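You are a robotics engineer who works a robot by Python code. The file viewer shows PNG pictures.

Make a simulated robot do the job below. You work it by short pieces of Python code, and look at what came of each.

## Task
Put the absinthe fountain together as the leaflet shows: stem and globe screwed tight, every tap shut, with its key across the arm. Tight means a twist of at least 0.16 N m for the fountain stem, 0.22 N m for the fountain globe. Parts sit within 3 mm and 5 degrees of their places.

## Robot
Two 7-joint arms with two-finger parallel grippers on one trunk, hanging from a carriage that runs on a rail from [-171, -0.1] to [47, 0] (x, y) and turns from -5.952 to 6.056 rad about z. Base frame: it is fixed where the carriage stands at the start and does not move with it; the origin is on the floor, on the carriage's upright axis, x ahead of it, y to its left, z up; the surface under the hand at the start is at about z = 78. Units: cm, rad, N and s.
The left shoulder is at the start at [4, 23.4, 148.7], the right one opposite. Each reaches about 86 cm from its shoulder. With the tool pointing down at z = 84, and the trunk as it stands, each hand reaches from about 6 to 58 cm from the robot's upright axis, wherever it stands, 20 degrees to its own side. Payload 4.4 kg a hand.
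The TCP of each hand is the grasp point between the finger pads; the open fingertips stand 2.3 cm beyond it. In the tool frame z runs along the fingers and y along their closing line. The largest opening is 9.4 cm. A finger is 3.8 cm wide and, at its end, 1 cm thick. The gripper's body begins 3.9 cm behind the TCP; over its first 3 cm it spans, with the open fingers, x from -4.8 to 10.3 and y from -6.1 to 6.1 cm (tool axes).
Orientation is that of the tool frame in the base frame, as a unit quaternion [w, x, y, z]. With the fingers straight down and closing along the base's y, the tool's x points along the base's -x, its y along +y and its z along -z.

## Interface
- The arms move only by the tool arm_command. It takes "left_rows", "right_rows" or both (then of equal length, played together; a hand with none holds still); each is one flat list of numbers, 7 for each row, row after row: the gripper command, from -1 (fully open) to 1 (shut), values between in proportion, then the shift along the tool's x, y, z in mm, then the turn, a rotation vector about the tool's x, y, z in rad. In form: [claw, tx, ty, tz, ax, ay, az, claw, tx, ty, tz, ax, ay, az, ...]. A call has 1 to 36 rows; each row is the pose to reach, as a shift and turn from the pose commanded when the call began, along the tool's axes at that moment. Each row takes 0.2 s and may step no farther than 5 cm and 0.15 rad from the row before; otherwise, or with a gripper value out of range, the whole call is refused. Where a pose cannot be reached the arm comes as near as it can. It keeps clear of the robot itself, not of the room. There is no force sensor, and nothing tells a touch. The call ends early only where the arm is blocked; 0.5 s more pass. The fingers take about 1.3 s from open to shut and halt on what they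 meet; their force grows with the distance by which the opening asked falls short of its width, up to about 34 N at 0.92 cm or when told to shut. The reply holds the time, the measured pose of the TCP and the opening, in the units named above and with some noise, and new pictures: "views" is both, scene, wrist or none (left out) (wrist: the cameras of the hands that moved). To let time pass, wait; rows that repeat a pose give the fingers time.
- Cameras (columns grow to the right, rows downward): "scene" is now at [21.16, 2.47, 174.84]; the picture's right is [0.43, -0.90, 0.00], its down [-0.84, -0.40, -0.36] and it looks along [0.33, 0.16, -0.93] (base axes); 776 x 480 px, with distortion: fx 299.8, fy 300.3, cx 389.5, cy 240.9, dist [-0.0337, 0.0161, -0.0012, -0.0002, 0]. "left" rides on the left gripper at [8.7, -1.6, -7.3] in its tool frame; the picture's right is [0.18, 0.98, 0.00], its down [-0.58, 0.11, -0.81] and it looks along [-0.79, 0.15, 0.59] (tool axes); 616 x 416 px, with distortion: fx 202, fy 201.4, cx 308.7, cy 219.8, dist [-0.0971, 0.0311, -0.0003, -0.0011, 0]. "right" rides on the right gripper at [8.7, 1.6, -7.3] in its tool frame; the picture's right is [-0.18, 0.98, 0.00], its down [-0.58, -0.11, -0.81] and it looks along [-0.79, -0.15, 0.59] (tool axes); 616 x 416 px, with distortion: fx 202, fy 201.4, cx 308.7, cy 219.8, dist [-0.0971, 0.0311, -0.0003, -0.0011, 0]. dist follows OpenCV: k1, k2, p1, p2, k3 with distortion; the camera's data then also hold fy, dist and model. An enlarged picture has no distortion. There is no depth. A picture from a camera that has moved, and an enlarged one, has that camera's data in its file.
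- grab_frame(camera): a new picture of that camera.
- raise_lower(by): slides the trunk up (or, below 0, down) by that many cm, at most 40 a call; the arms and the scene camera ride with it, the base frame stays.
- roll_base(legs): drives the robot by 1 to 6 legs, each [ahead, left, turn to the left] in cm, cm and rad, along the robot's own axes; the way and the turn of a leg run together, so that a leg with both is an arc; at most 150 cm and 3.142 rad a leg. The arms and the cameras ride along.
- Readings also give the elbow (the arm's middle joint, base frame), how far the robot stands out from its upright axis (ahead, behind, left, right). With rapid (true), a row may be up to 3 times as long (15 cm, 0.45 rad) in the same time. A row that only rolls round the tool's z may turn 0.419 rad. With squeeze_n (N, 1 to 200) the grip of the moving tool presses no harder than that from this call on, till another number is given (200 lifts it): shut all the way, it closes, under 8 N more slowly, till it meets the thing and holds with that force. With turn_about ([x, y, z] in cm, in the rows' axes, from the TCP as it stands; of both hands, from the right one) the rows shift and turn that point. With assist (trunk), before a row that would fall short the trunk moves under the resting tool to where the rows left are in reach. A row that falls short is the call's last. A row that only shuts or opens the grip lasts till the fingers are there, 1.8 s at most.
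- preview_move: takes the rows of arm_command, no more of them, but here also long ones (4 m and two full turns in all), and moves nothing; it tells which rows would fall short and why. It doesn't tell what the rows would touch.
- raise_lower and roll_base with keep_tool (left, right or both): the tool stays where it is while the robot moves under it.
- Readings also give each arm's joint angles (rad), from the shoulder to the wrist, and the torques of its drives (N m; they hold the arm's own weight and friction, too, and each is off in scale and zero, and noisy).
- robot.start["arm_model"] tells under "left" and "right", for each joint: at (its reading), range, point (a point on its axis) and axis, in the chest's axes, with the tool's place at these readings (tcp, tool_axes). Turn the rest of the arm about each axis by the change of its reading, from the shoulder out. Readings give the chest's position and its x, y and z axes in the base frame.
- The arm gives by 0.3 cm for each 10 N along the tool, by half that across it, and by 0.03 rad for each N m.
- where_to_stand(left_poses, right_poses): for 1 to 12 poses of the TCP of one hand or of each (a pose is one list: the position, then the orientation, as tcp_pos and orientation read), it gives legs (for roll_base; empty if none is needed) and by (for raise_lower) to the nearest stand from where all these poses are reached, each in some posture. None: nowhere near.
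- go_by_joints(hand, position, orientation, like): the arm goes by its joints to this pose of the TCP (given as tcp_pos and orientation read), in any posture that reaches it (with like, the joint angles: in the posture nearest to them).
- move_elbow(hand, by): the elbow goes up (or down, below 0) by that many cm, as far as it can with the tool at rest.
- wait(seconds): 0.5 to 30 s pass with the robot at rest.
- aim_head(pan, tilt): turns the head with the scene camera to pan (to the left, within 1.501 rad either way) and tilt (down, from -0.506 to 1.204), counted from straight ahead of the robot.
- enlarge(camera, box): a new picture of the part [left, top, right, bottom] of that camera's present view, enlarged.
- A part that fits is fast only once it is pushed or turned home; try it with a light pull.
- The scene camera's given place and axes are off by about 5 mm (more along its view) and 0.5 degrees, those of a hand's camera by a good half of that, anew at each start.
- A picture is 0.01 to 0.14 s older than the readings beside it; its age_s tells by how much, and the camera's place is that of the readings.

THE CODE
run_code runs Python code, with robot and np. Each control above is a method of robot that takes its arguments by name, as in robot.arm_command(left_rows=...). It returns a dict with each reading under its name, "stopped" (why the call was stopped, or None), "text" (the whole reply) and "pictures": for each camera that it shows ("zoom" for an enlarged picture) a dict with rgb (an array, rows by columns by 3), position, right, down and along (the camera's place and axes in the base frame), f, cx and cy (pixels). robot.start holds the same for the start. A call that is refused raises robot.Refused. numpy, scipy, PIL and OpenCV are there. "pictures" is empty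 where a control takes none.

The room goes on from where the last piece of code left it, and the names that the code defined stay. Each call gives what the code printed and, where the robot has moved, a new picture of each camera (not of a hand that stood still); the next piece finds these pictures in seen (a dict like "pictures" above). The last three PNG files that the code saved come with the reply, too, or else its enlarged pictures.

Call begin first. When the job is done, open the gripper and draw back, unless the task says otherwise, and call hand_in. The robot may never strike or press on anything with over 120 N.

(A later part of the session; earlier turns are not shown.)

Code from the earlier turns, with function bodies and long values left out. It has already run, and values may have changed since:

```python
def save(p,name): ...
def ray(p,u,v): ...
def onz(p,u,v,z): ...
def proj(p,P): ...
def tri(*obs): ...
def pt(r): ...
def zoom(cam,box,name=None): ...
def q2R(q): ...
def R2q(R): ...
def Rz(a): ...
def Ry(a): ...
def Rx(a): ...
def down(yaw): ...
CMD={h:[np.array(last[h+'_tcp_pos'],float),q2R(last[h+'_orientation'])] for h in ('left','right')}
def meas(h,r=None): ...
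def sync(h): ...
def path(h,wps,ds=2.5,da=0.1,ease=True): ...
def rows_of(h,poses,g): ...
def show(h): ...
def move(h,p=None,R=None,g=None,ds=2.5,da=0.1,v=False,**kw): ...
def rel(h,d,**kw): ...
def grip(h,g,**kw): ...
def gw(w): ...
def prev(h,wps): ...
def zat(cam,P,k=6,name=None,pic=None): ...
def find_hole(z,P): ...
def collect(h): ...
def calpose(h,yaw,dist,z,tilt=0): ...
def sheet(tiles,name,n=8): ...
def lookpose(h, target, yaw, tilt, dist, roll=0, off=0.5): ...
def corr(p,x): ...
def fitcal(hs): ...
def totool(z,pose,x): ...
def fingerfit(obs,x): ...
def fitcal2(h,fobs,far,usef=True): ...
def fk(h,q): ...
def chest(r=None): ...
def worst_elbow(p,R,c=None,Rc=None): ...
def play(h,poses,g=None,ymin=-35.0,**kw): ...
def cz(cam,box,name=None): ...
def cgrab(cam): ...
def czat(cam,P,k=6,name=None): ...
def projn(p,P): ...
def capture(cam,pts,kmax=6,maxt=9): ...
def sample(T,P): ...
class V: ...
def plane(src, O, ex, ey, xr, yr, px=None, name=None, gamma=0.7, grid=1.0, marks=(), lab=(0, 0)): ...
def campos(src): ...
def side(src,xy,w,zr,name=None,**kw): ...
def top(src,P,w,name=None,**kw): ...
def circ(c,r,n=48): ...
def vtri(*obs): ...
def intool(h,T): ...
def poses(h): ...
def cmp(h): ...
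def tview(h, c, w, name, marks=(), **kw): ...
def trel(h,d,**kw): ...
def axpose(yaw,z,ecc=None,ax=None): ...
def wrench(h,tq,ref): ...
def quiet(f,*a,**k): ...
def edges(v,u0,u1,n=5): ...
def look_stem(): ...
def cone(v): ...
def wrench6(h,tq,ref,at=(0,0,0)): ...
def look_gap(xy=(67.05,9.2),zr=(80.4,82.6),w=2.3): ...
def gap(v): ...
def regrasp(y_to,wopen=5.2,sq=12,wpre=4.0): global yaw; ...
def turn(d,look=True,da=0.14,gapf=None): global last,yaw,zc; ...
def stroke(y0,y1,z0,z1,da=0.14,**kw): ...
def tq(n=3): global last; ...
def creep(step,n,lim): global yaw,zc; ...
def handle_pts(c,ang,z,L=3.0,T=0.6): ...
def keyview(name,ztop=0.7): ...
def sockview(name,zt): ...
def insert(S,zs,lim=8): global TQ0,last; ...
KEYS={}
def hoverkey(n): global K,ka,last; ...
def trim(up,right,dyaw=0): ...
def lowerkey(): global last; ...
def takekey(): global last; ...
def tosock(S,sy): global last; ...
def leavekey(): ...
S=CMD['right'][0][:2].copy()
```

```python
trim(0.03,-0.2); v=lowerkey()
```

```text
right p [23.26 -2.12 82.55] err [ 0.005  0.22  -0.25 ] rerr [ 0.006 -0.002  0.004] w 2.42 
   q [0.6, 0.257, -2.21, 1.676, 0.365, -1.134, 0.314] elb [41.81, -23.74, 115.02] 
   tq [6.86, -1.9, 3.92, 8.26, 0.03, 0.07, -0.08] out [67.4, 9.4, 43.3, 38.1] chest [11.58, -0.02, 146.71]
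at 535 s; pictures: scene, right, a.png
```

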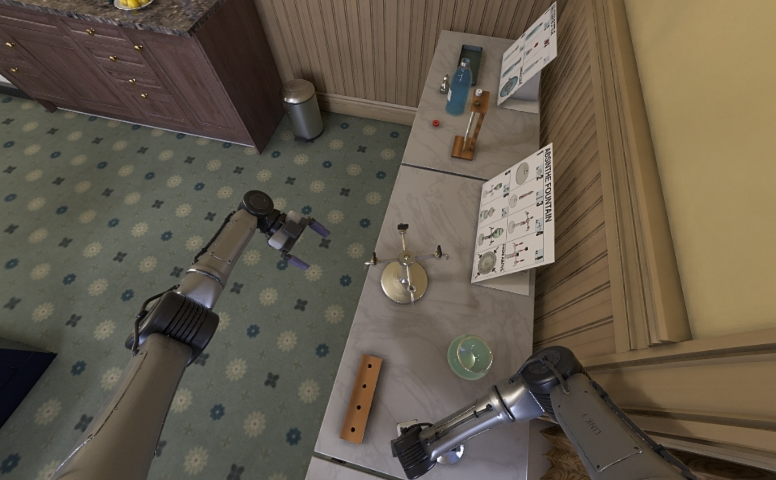

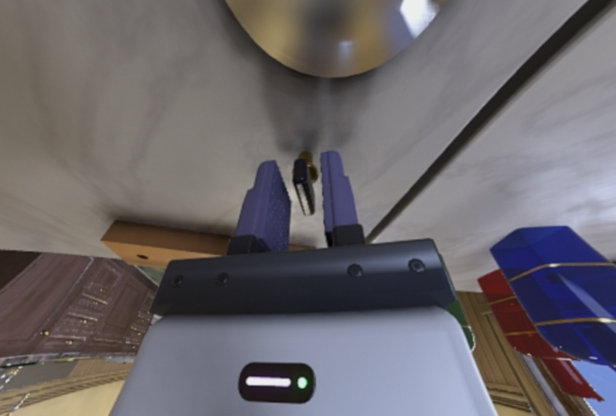

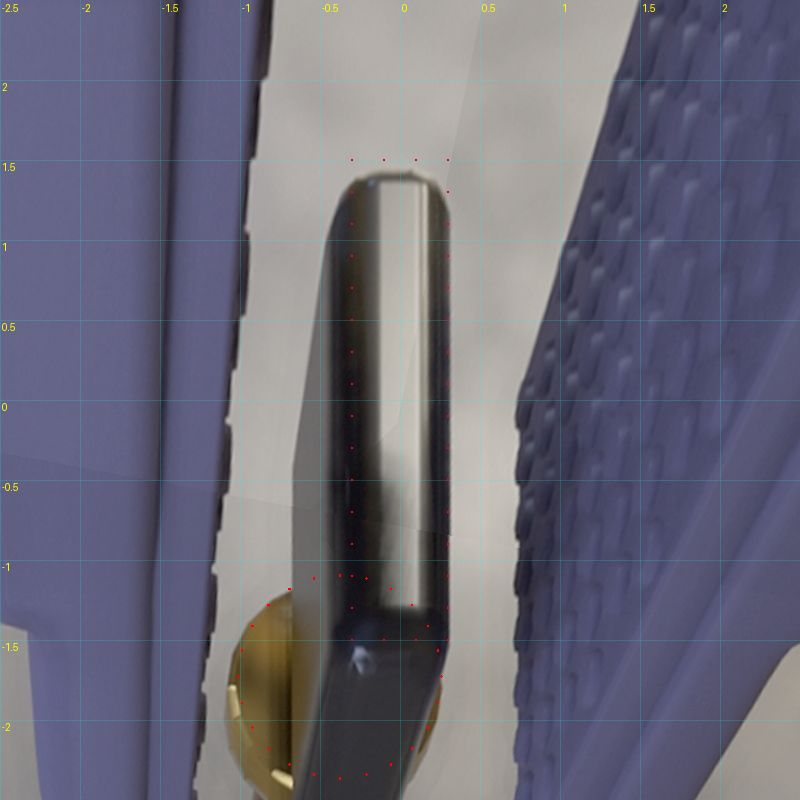

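```python
takekey(); move('right',(36,5,108),down(1.92)); move('left',(52,34,104))
tosock((58.5,6.25),np.radians(109.8))
```

```text
w 0.76
Traceback (most recent call last):
  File "code73", line 1, in <module>
    takekey(); move('right',(36,5,108),down(1.92)); move('left',(52,34,104))
    ~~~~~~~^^
  File "code65", line 4, in takekey
    rel('right',(0,0,2),ds=0.8); p=CMD['right'][0]; move('right',(p[0],p[1],108),ds=2.2)
                                                    ~~~~^^^^^^^^^^^^^^^^^^^^^^^^^^^^^^^^
  File "code8", line 43, in move
    play(h,path(h,[(p,R)],ds,da),g,**kw)
    ~~~~^^^^^^^^^^^^^^^^^^^^^^^^^^^^^^^^
  File "code19", line 5, in play
    if w<ymin: raise RuntimeError('elbow guard %.1f'%w)
               ^^^^^^^^^^^^^^^^^^^^^^^^^^^^^^^^^^^^^^^^
RuntimeError: elbow guard -35.0
at 539 s; pictures: scene, right
```

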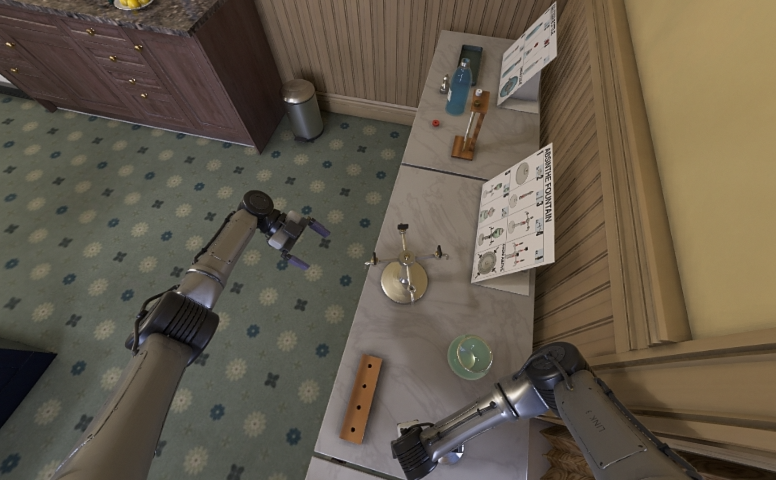

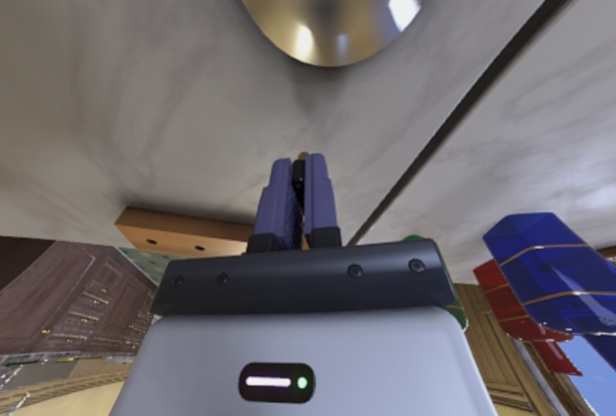

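```python
move('right',(24,-1,92)); move('right',(36,5,108),down(1.92),v=True); move('left',(52,34,104))
tosock((58.5,6.25),np.radians(109.8))
```

```text
right p [ 36.17   5.13 107.83] err [ 0.17  0.13 -0.17] rerr [ 0.     0.    -0.004] w 0.76 
   q [1.042, 0.312, -1.852, 2.183, 0.906, -1.529, 0.293] elb [53.37, -22.25, 127.39] 
   tq [13.61, -2.09, 7.5, 6.97, -0.02, -0.01, -0.11] out [67.4, 9.4, 43.4, 39.3] chest [11.56, 0.03, 146.51]
right p [ 58.6    6.32 103.85] err [ 0.1   0.07 -0.15] rerr [ 0.  0. -0.] w 0.76 
   q [1.134, 0.38, -1.737, 1.585, 1.141, -1.267, -0.36] elb [55.13, -24.52, 131.08] 
   tq [19.7, -1.2, 8.59, 4.94, 0.04, 0.09, -0.19] out [58.2, 9.4, 51.7, 41.6] chest [11.55, 0.2, 146.83]
side: cam [ 51.967  44.899 100.586] ex [-0.986 -0.167  0.   ] px 133.33
at 550 s; pictures: scene, right, left, a.png, b.png
```

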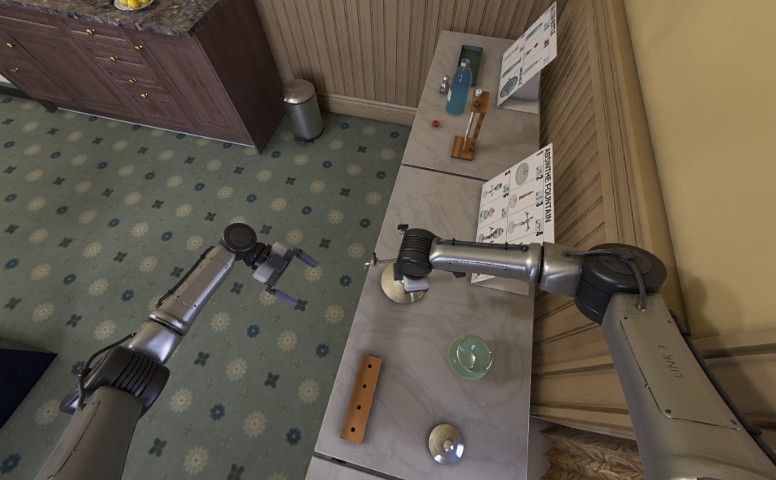

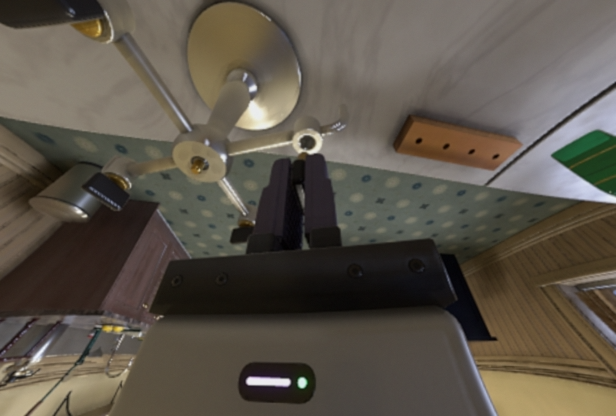

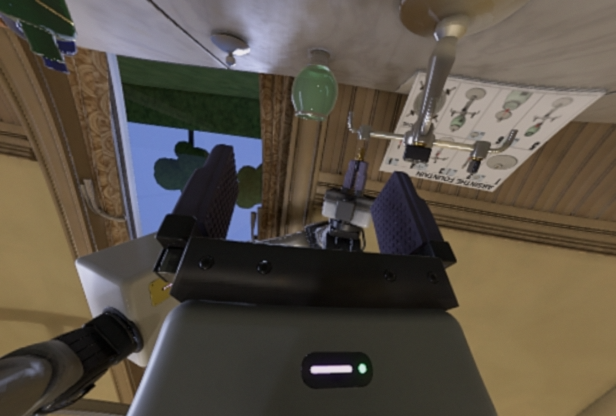

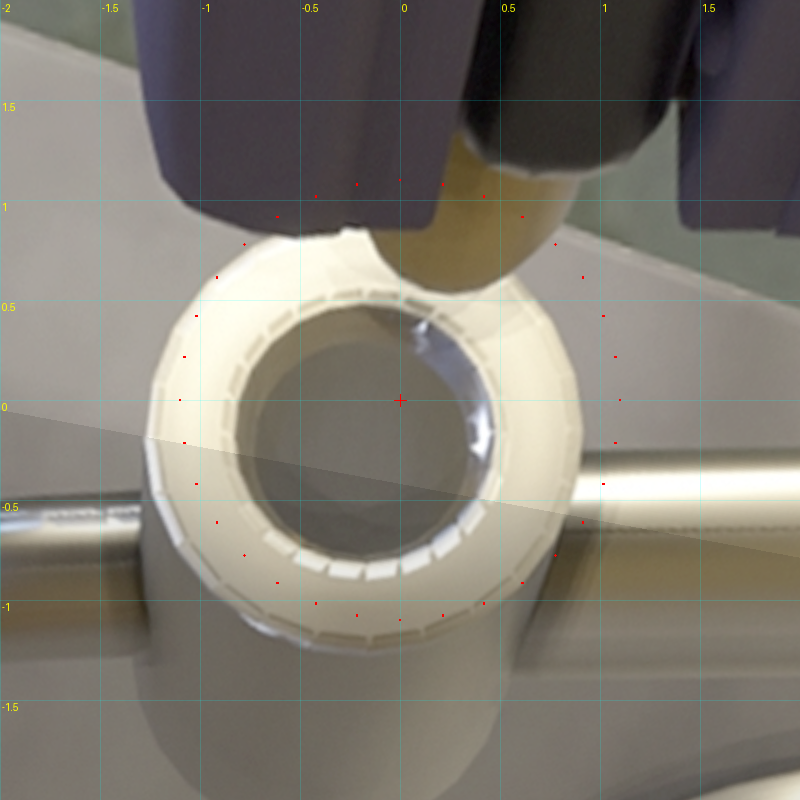

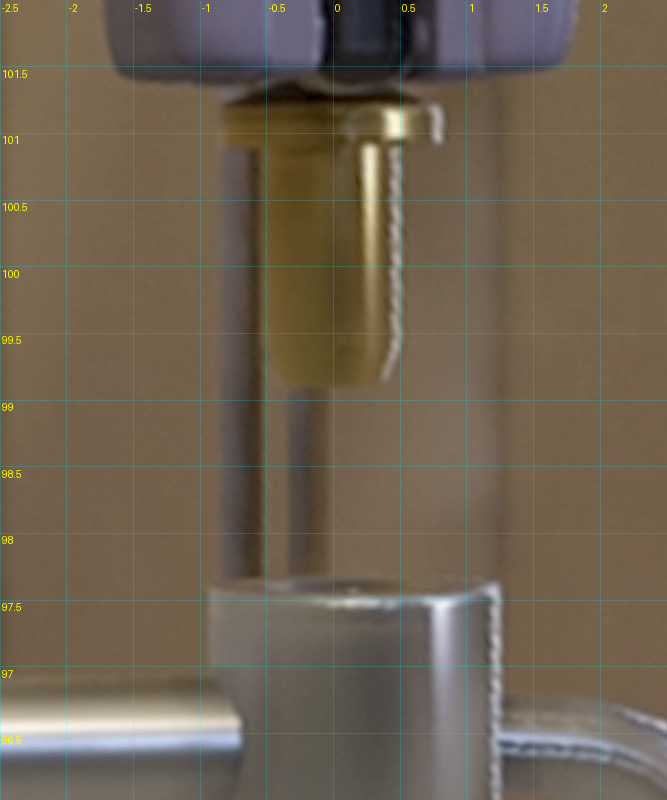

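```python
trim(-0.03,-0.18,0.012); S=CMD['right'][0][:2].copy()
insert(S,[102.8,102.3,101.9,101.3,100.85,100.66],lim=4)
vk=side('left',S,2.5,(96,102),'b.png',grid=0.5)
v=tview('right',(0,-9,3.0),3,'a.png',marks=[circ((0,-8.97,3.0),2.1),(0,-8.97,3.0)])
```

```text
102.3 [ 0.079  0.139 -0.06 ] [20.23, -0.73, 8.34, 4.69, 0.08, 0.11, -0.11] [0.089 0.124 0.032]
101.9 [-0.061  0.029 -0.05 ] [19.33, -0.9, 8.27, 4.8, 0.12, 0.08, -0.11] [0.414 0.178 0.744]
101.3 [-0.001  0.249 -0.03 ] [19.54, -0.7, 8.59, 4.48, 0.02, 0.06, -0.09] [-0.154  0.273  0.469]
100.85 [ 0.189  0.139 -0.06 ] [19.99, -1.37, 8.37, 4.34, 0.06, 0.14, -0.11] [-0.046 -0.135  0.604]
100.66 [ 0.109  0.149 -0.06 ] [18.8, -1.61, 8.05, 4.59, -0.02, 0.14, -0.15] [-0.135 -0.288  2.274]
side: cam [ 51.977  44.899 100.585] ex [-0.987 -0.162  0.   ] px 133.33
at 559 s; pictures: scene, right, b.png, a.png
```

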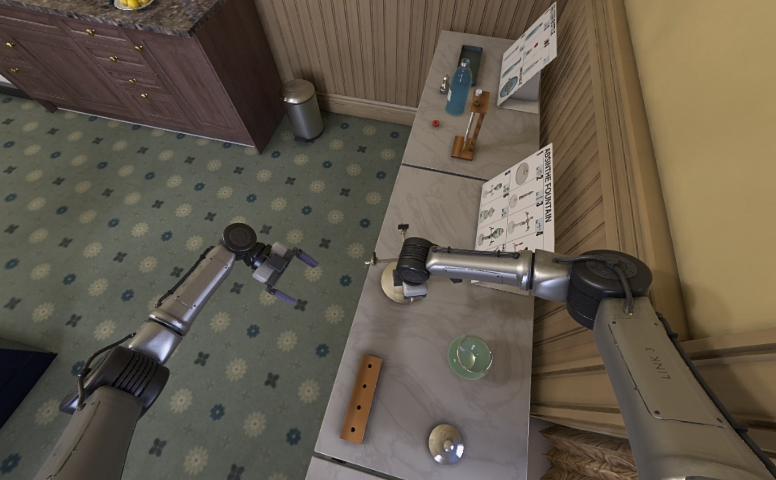

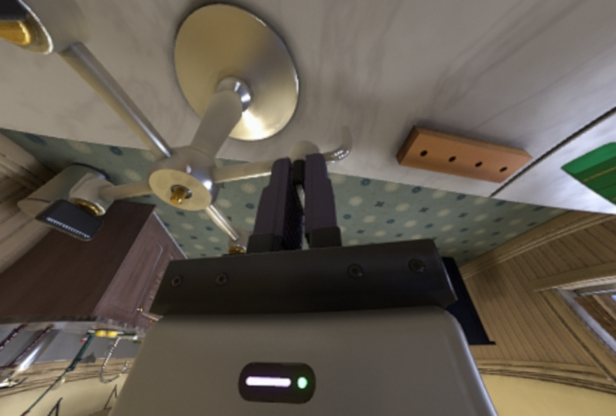

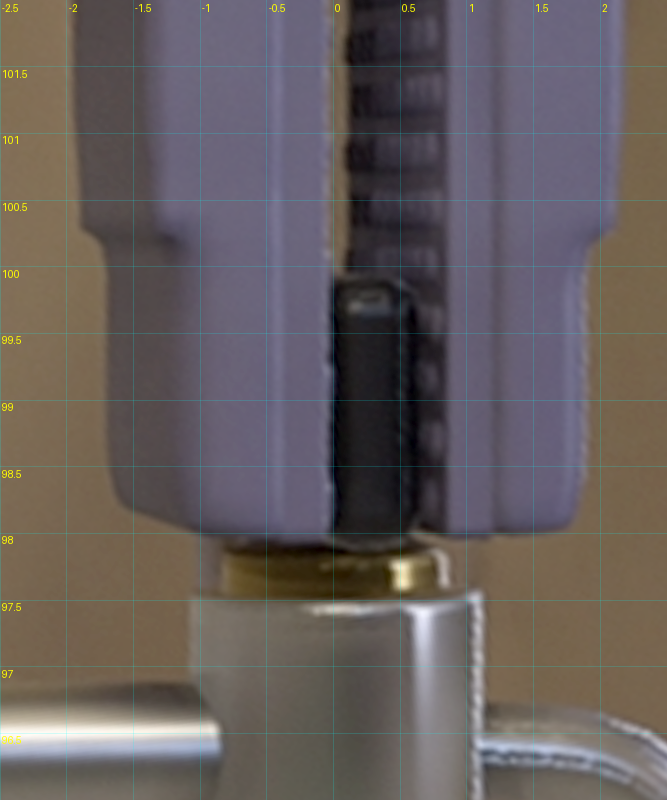

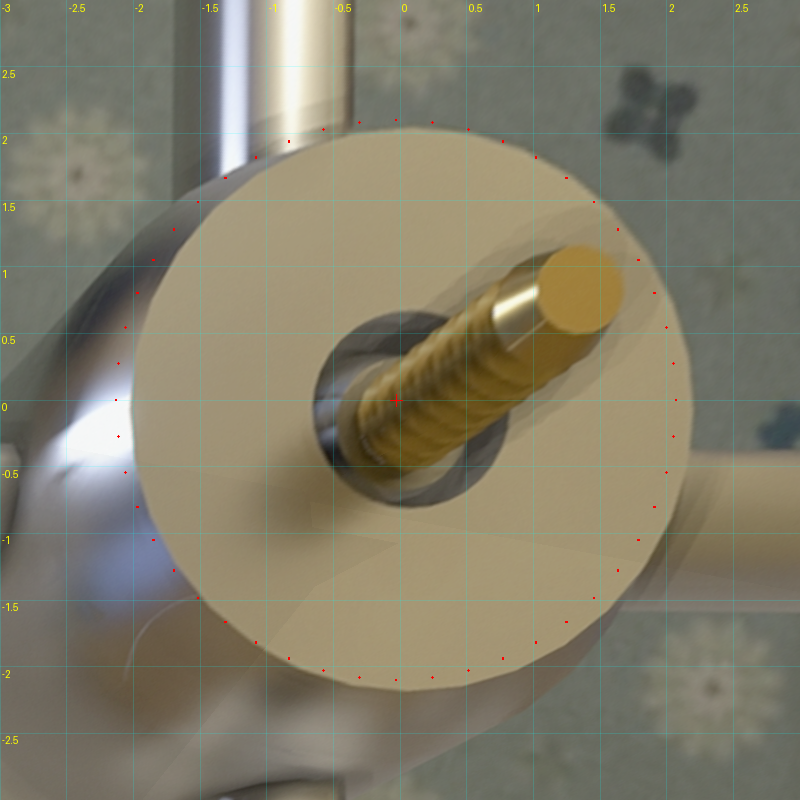

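```python
rel('right',(0,0,0.07)); leavekey(); move('right',(62,8.5,117),down(0.55),g=-1); last=robot.wait(seconds=0.5); show('right')
vt=top('right',(66.95,9.2,99.9),12,'a.png')
vs=top('scene',(66.95,9.2,99.9),12,'b.png')
```

```text
right p [ 62.13   8.7  116.97] err [ 0.13  0.2  -0.03] rerr [0.    0.    0.003] w 9.4 
   q [1.243, 0.374, -1.497, 1.635, 1.264, -1.541, 0.953] elb [57.02, -23.6, 135.03] 
   tq [21.1, -1.32, 9.34, 4.17, 0.03, 0.12, -0.15] out [58.3, 9.4, 51.9, 40.8] chest [11.57, -0.06, 146.51]
top: cam [ 54.023   5.73  123.942] px 33.33
top: cam [ 33.36   5.64 173.29] px 33.33
at 568 s; pictures: scene, right, a.png, b.png
```

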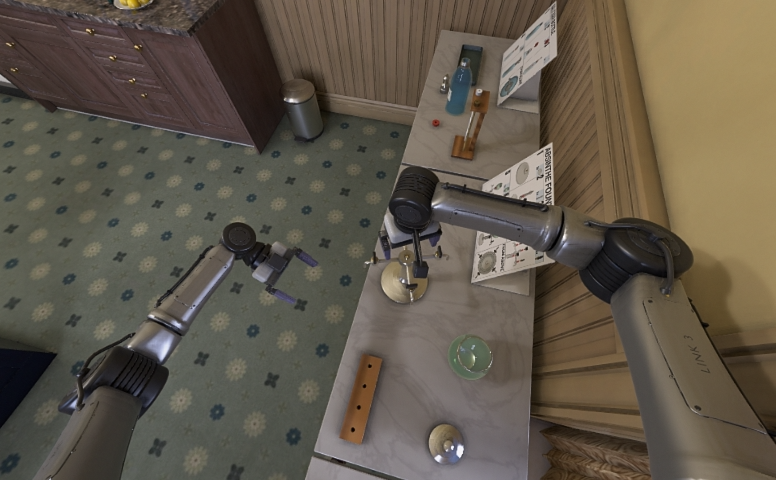

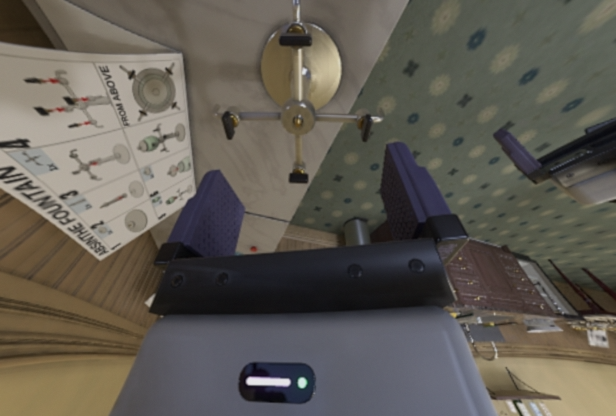

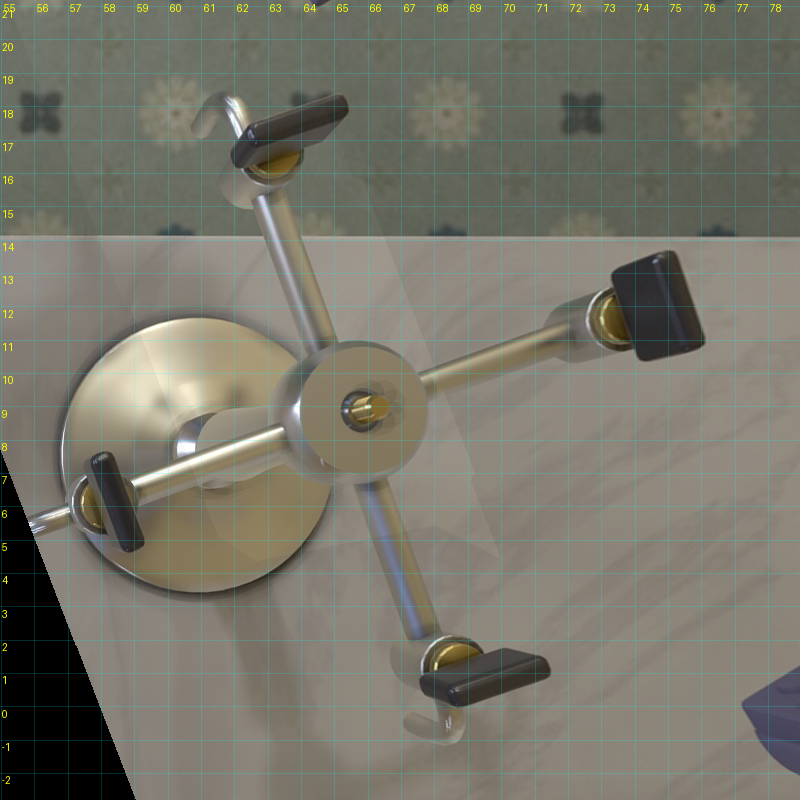

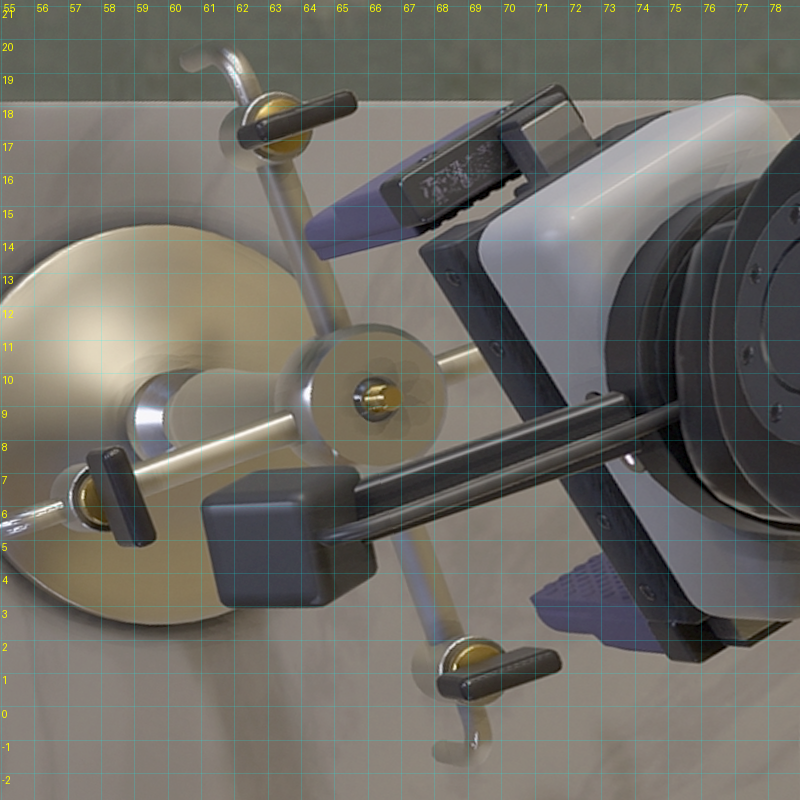

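```python
move('right',(62,6,112),down(0.3))
hd=last['robot x, y, heading'][2]
last=robot.roll_base(legs=[[-20*np.cos(hd),20*np.sin(hd),0]]); print(last['stopped'],last['robot x, y, heading']); sync('left'); sync('right')
last=robot.raise_lower(by=5,keep_tool='both'); sync('left'); sync('right'); show('right')
last=robot.move_elbow(hand='right',by=-10); show('right')
G=np.array([47.1,-12.6])
for z in (106,100,93.9): print(worst_elbow(np.array([*G,z]),down(0.3)))
prev('right',[((*G,104),down(0.3)),((*G,93.9),None)])
```

```text
None [-8.14, 0.25, 0.248]
right p [ 42.54   5.82 111.85] err [0. 0. 0.] rerr [0. 0. 0.] w 9.4 
   q [1.087, 0.4, -1.538, 1.548, 1.126, -1.407, 1.131] elb [35.21, -25.27, 134.66] 
   tq [20.52, -0.51, 8.8, 5.47, 0.07, 0.03, -0.1] out [58.4, 9.4, 49.5, 41.9] chest [-8.12, -0.01, 151.28]
right p [ 42.56   5.78 111.88] err [ 0.02 -0.04  0.03] rerr [-0.002 -0.    -0.002] w 9.4 
   q [0.716, 0.286, -0.981, 1.541, 0.74, -1.738, 0.881] elb [28.12, -23.58, 125.18] 
   tq [18.58, -1.73, 6.57, 7.85, 0.05, 0.27, -0.12] out [58.5, 9.4, 49.4, 39.5] chest [-8.07, -0.08, 151.53]
-38.203756883306156
-36.00875275678152
-32.88773723908173
every row is in reach
at 574 s; pictures: scene, right, left
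```

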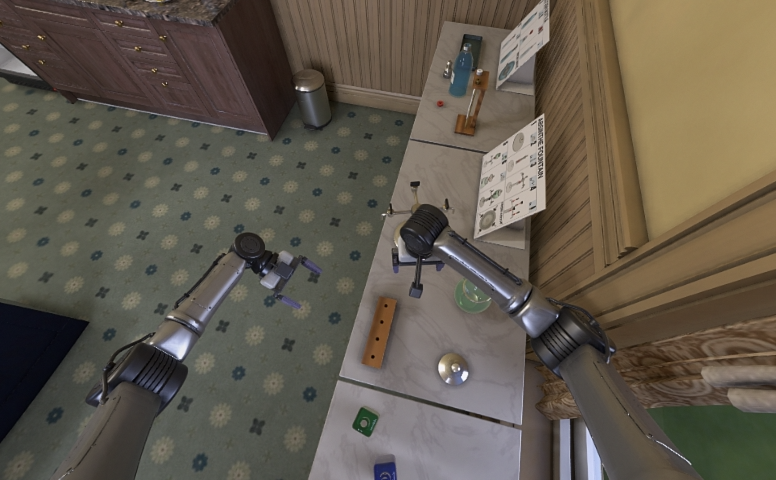

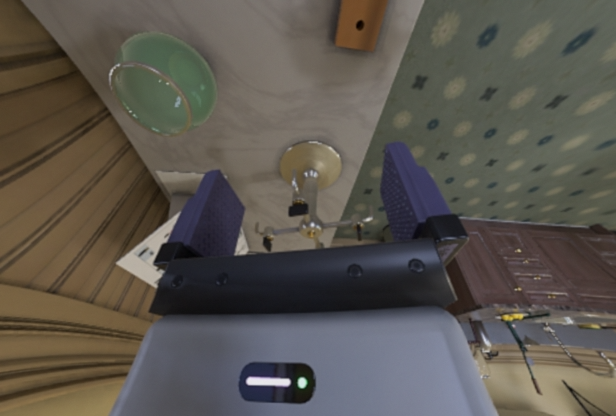

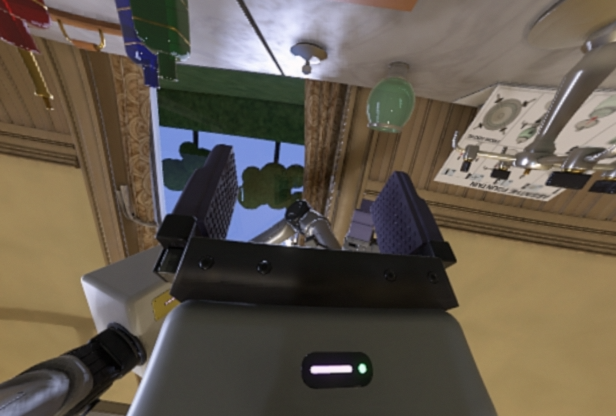

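```python
last=robot.raise_lower(by=4,keep_tool='both'); sync('left'); sync('right')
move('right',(45,-4,102),down(0.3),v=True); move('right',(*G,99),ds=2); last=robot.wait(seconds=0.5); show('right')
v=tview('right',(0,0,6.0),5.5,'a.png',marks=[circ((0,0,6.0),4.35,72),(0,0,6.0)])
vs=side('left',G,7,(77,99),'b.png')
```

```text
right p [ 44.96  -3.77 101.98] err [-0.04  0.23 -0.02] rerr [ 0.002 -0.002  0.003] w 9.4 
   q [0.576, 0.391, -0.972, 1.281, 0.696, -1.389, 0.632] elb [24.71, -28.24, 126.23] 
   tq [16.43, 1.06, 5.68, 7.62, 0.0, 0.16, -0.01] out [58.8, 9.4, 46.8, 43.8] chest [-8.16, -0.04, 155.46]
right p [ 47.14 -12.56  99.03] err [0.04 0.04 0.03] rerr [0.002 0.002 0.001] w 9.4 
   q [0.55, 0.499, -0.951, 1.187, 0.771, -1.257, 0.478] elb [24.26, -32.38, 127.22] 
   tq [16.5, 3.46, 6.02, 6.67, 0.07, 0.09, -0.11] out [58.9, 9.4, 46.7, 47.5] chest [-8.11, -0.11, 155.49]
side: cam [ 32.597  44.63  100.696] ex [-0.969 -0.246  0.   ] px 36.36
at 579 s; pictures: scene, right, a.png, b.png
```

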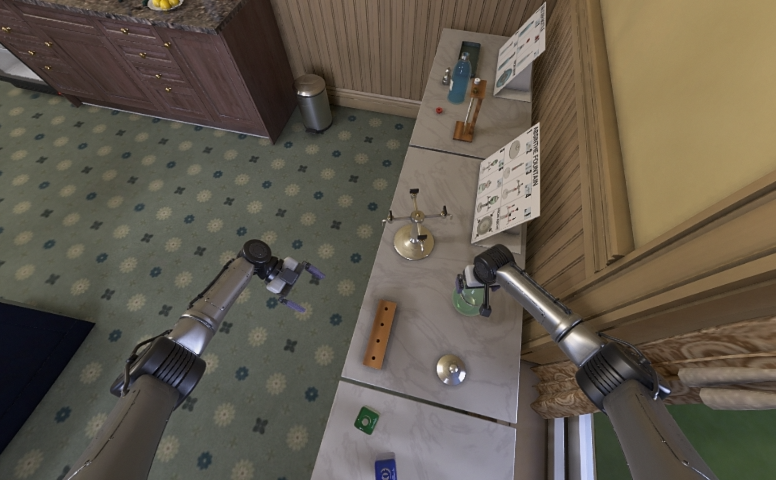

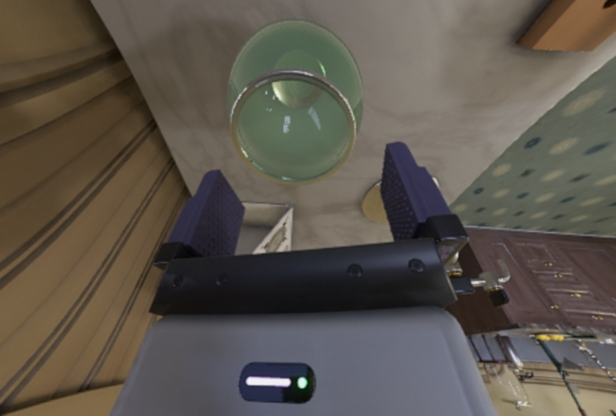

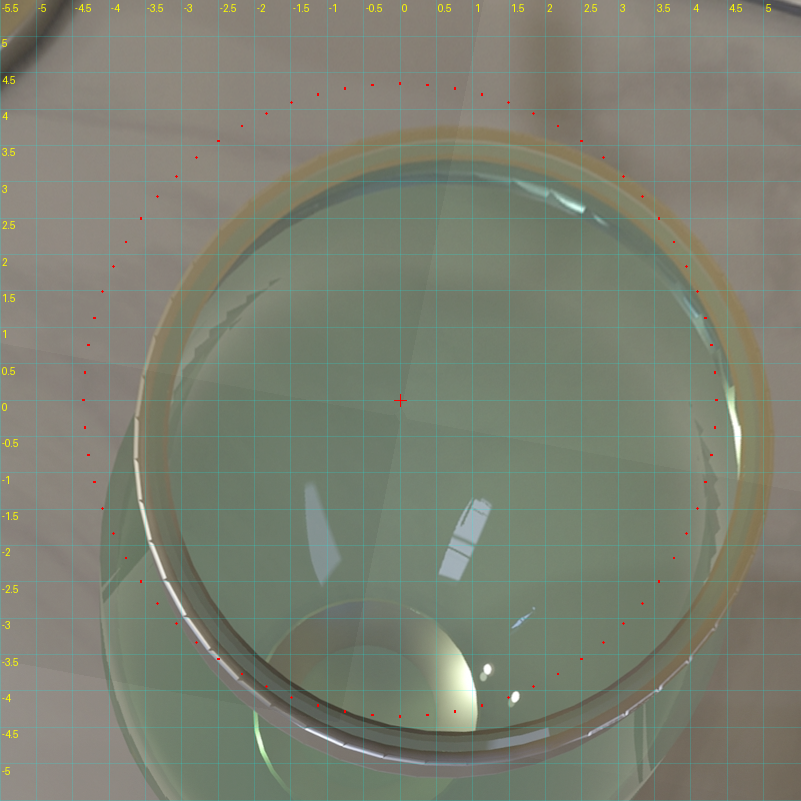

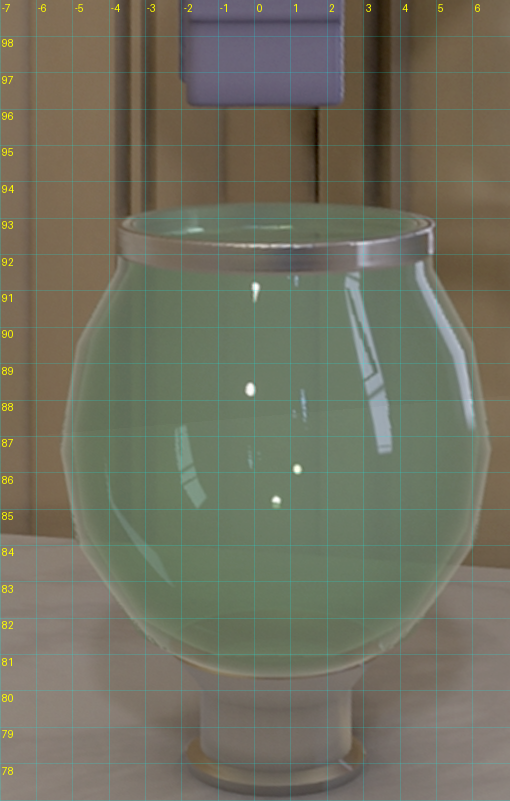

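```python
trim(-0.61,0.72); G=CMD['right'][0][:2].copy(); print(G)
move('right',(*G,95.9),ds=0.8); last=robot.wait(seconds=0.5); show('right')
v=tview('right',(0,0,2.9),5.5,'a.png',marks=[circ((0,0,2.9),4.4,72),(0,0,2.9)])
```

```text
[ 46.73  -13.468]
right p [ 46.9  -13.35  96.02] err [0.17  0.118 0.12 ] rerr [0.002 0.    0.001] w 9.4 
   q [0.532, 0.469, -0.951, 1.082, 0.764, -1.178, 0.428] elb [23.46, -31.26, 126.28] 
   tq [15.98, 4.22, 5.76, 6.6, 0.03, 0.13, -0.1] out [58.9, 9.4, 46.7, 46.4] chest [-8.11, -0.11, 155.49]
at 582 s; pictures: scene, right, a.png
```

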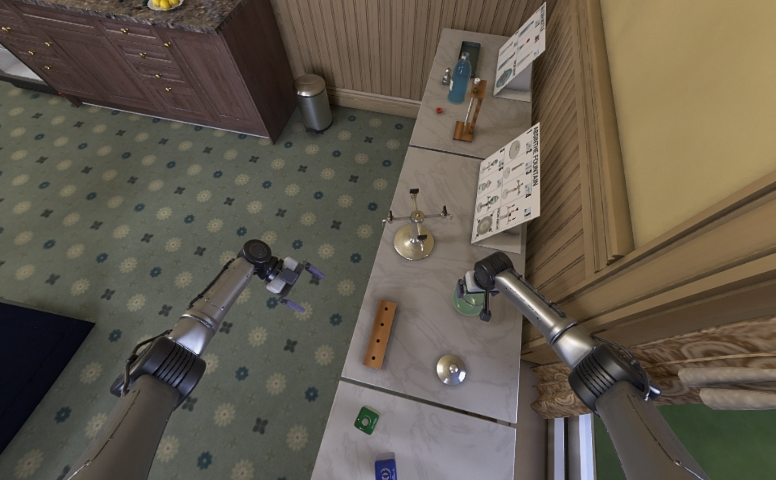

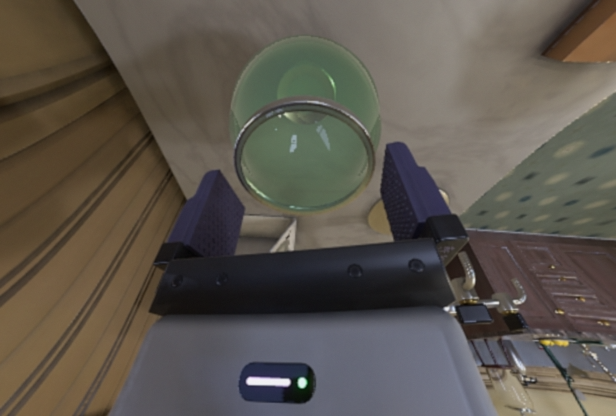

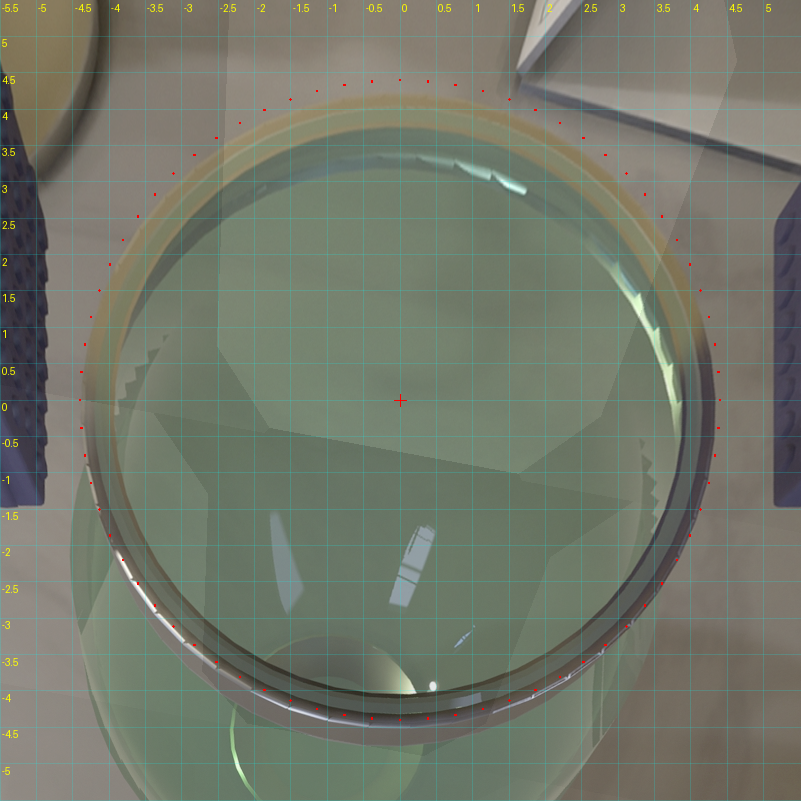

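```python
trim(-0.06,-0.02); G=CMD['right'][0][:2].copy()
move('right',(*G,93.95),ds=0.5); last=robot.wait(seconds=0.5); show('right')
v=tview('right',(0,0,1.0),5.5,'a.png',marks=[circ((0,0,1.0),4.4,72),(0,0,1.0)])
vs=side('left',G,7,(86,97),'b.png')
```

```text
right p [ 46.74 -13.43  94.05] err [0.073 0.037 0.1  ] rerr [0.002 0.    0.001] w 9.4 
   q [0.531, 0.435, -0.953, 0.998, 0.761, -1.129, 0.396] elb [23.42, -30.18, 125.93] 
   tq [15.7, 3.9, 5.09, 6.77, 0.04, 0.13, -0.07] out [58.9, 9.4, 46.7, 45.1] chest [-8.11, -0.11, 155.49]
side: cam [ 32.597  44.62  100.696] ex [-0.972 -0.235  0.   ] px 64.29
at 585 s; pictures: scene, right, a.png, b.png
```

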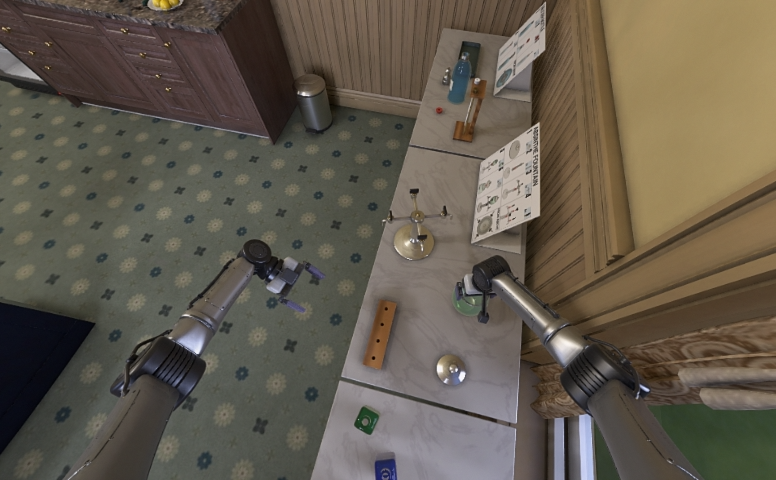

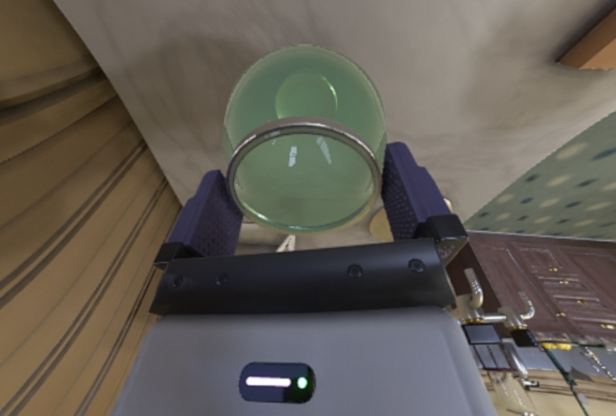

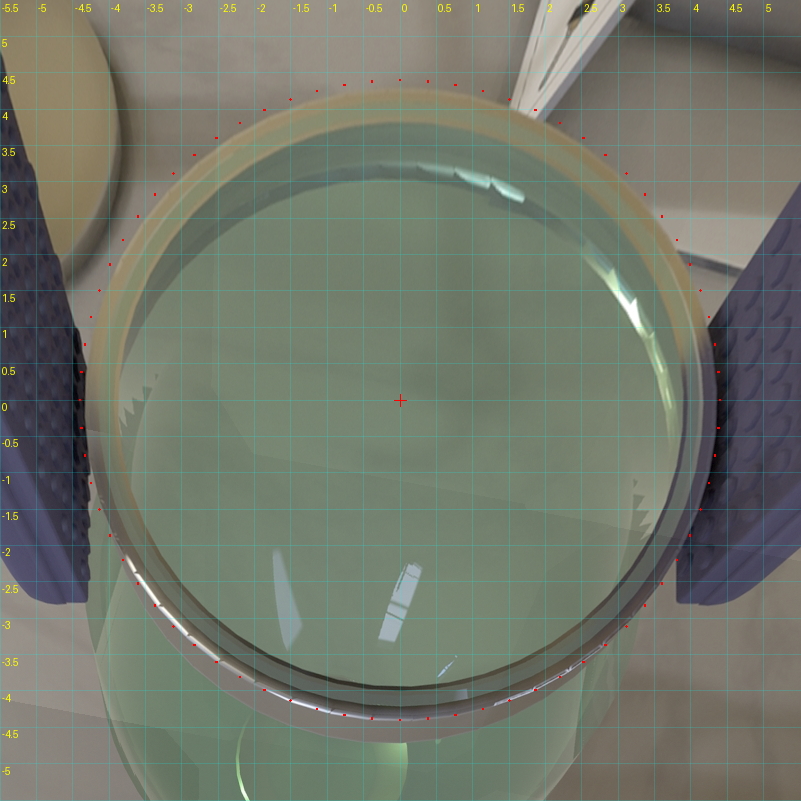

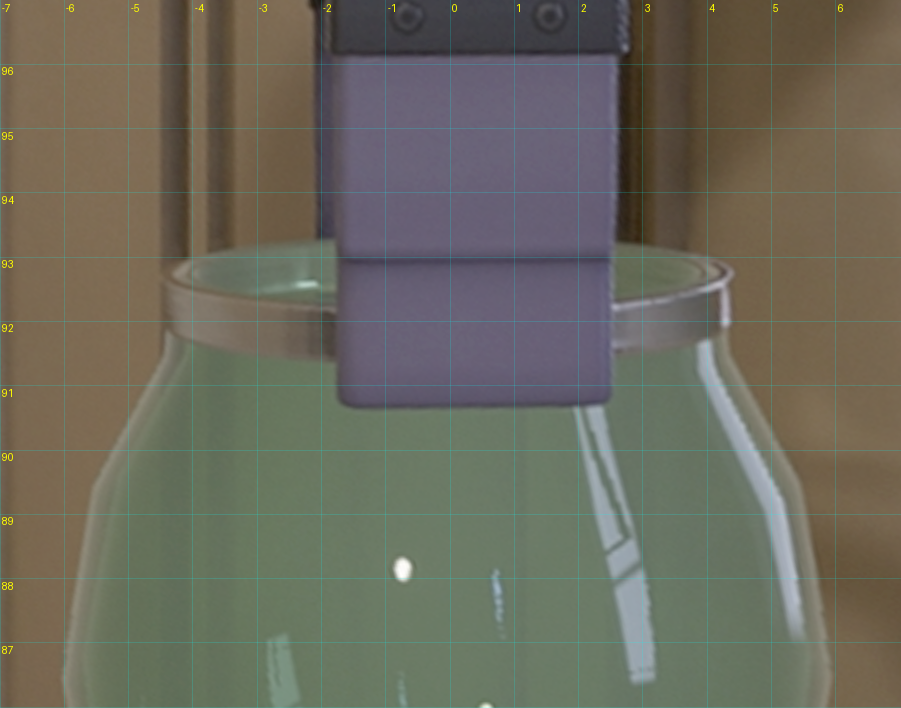

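```python
TQe=tq(2)[0]
grip('right',1,squeeze_n=18); last=robot.wait(seconds=0.5); print(last['right_gripper_width'])
rel('right',(0,0,2),ds=0.5); a,b=tq(3); print(wrench6('right',a,TQe)); show('right')
v=tview('right',(0,0,1.0),5.5,'a.png',marks=[circ((0,0,1.0),4.4,72),(0,0,1.0)])
vs=side('left',G,7,(77,99),'b.png')
```

```text
9.01
[ 0.051  0.207 -4.993]
right p [ 46.7  -13.41  95.93] err [ 0.033  0.057 -0.02 ] rerr [0.002 0.    0.001] w 9.01 
   q [0.529, 0.469, -0.946, 1.086, 0.761, -1.183, 0.428] elb [23.85, -31.43, 126.53] 
   tq [18.03, 3.65, 6.87, 7.65, 0.05, 0.08, -0.1] out [58.8, 9.4, 46.7, 46.4] chest [-8.13, -0.11, 155.49]
side: cam [ 32.567  44.63  100.686] ex [-0.972 -0.236  0.   ] px 36.36
at 590 s; pictures: scene, right, a.png, b.png
```

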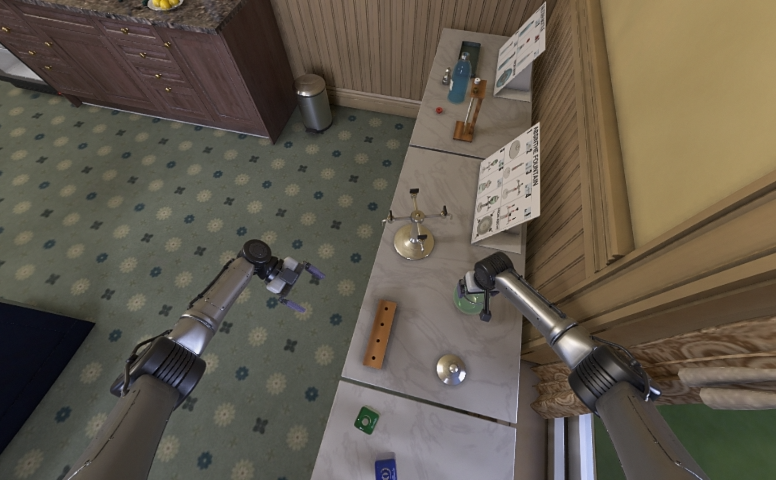

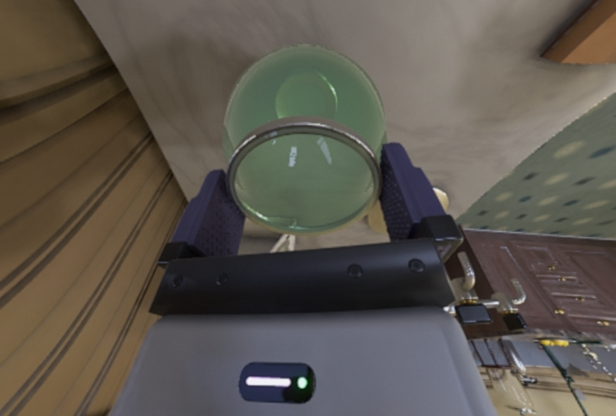

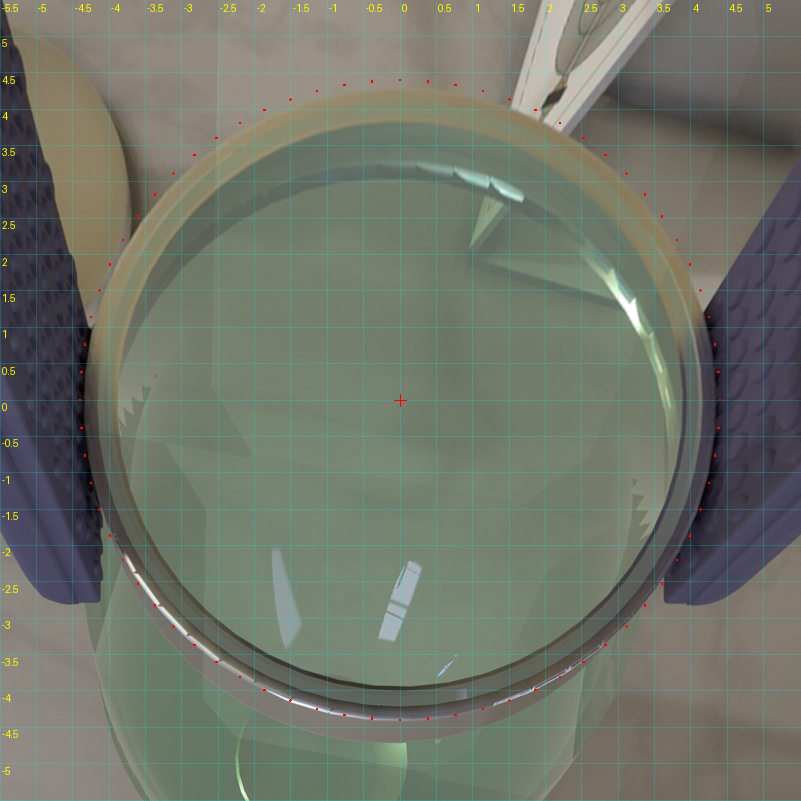

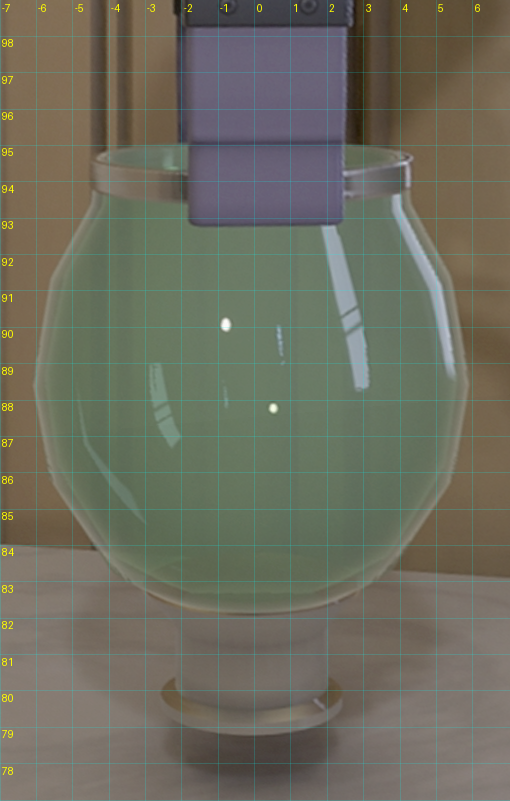

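```python
move('right',(*G,94.3),ds=0.5); move('right',(*G,93.95),ds=0.2); last=robot.wait(seconds=0.5); grip('right',-1); last=robot.wait(seconds=0.5)
move('right',(*G,94.4)); grip('right',1,squeeze_n=18); last=robot.wait(seconds=0.5); print(last['right_gripper_width'],meas('right')[0])
v=tview('right',(0,0,1.45),5.5,'a.png',marks=[circ((0,0,1.45),4.4,72),(0,0,1.45)])
```

```text
8.75 [ 46.77 -13.46  94.38]
at 597 s; pictures: scene, right, a.png
```

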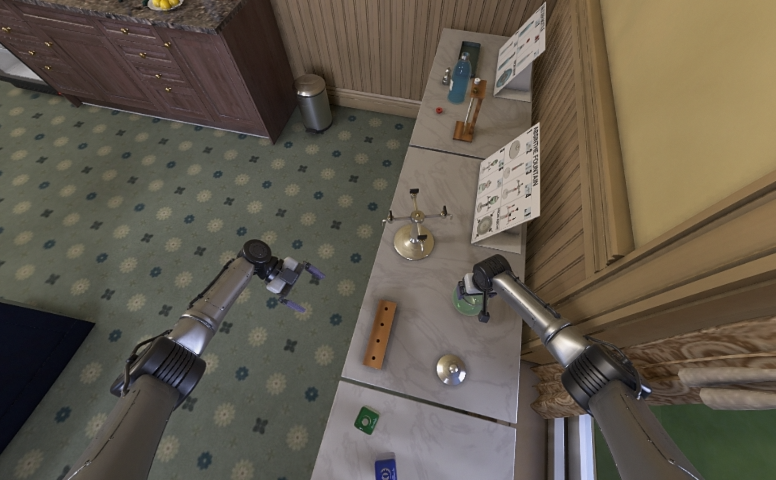

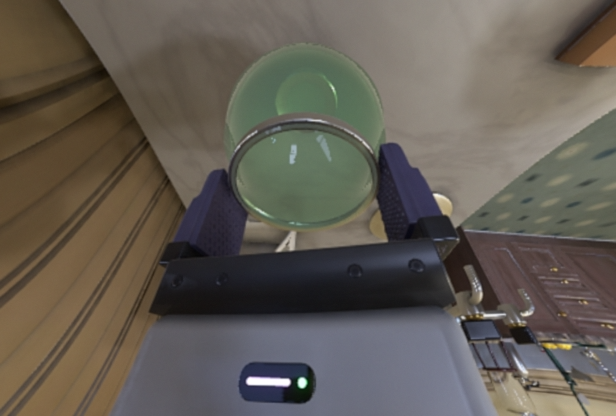

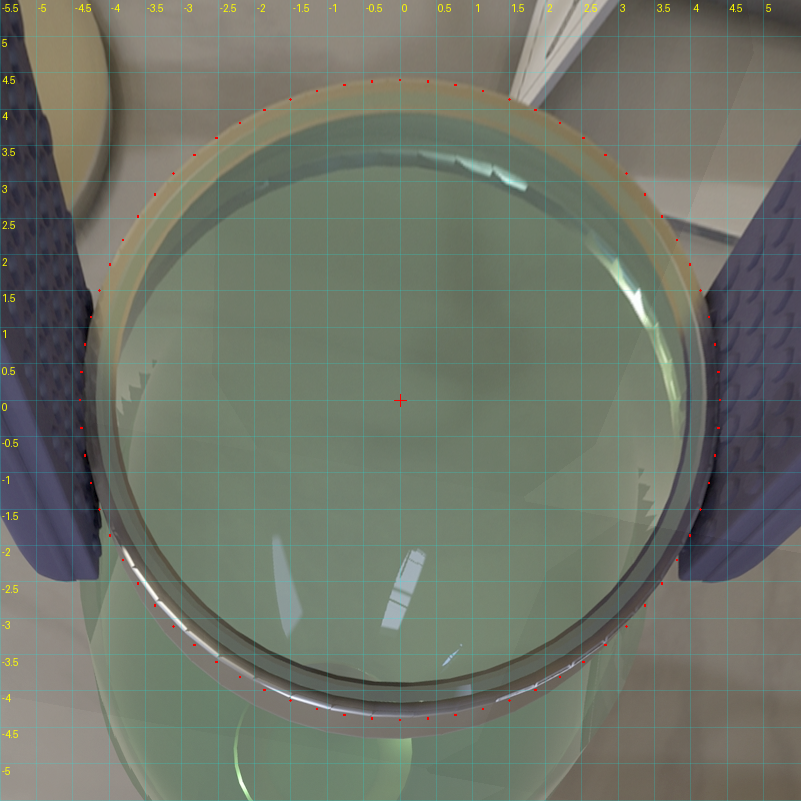

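```python
grip('right',1,squeeze_n=24); rel('right',(0,0,2),ds=0.5); last=robot.wait(seconds=1); print(last['right_gripper_width'])
v1=tview('right',(0,0,1.45),5.5,'a.png',marks=[circ((0,0,1.45),4.4,72),(0,0,1.45)])
last=robot.wait(seconds=6); print(last['right_gripper_width'])
v2=tview('right',(0,0,1.45),5.5,'b.png',marks=[circ((0,0,1.45),4.4,72),(0,0,1.45)])
for vv in (v,v1,v2): print([(round(float(a),2),float(b)) for a,b in edges(vv,380,420,5)])
```

```text
8.75
8.75
[(-3.86, -10.4), (-3.95, 4.5), (-4.14, -4.9), (-4.3, 7.1), (-4.65, 4.3)]
[(-3.86, -11.3), (-3.95, 4.6), (-4.14, -5.0), (-4.3, 7.4), (-4.65, 4.3)]
[(-3.86, -10.7), (-3.95, 4.4), (-4.14, -4.7), (-4.3, 7.0), (-4.65, 4.1)]
at 606 s; pictures: scene, right, a.png, b.png
```

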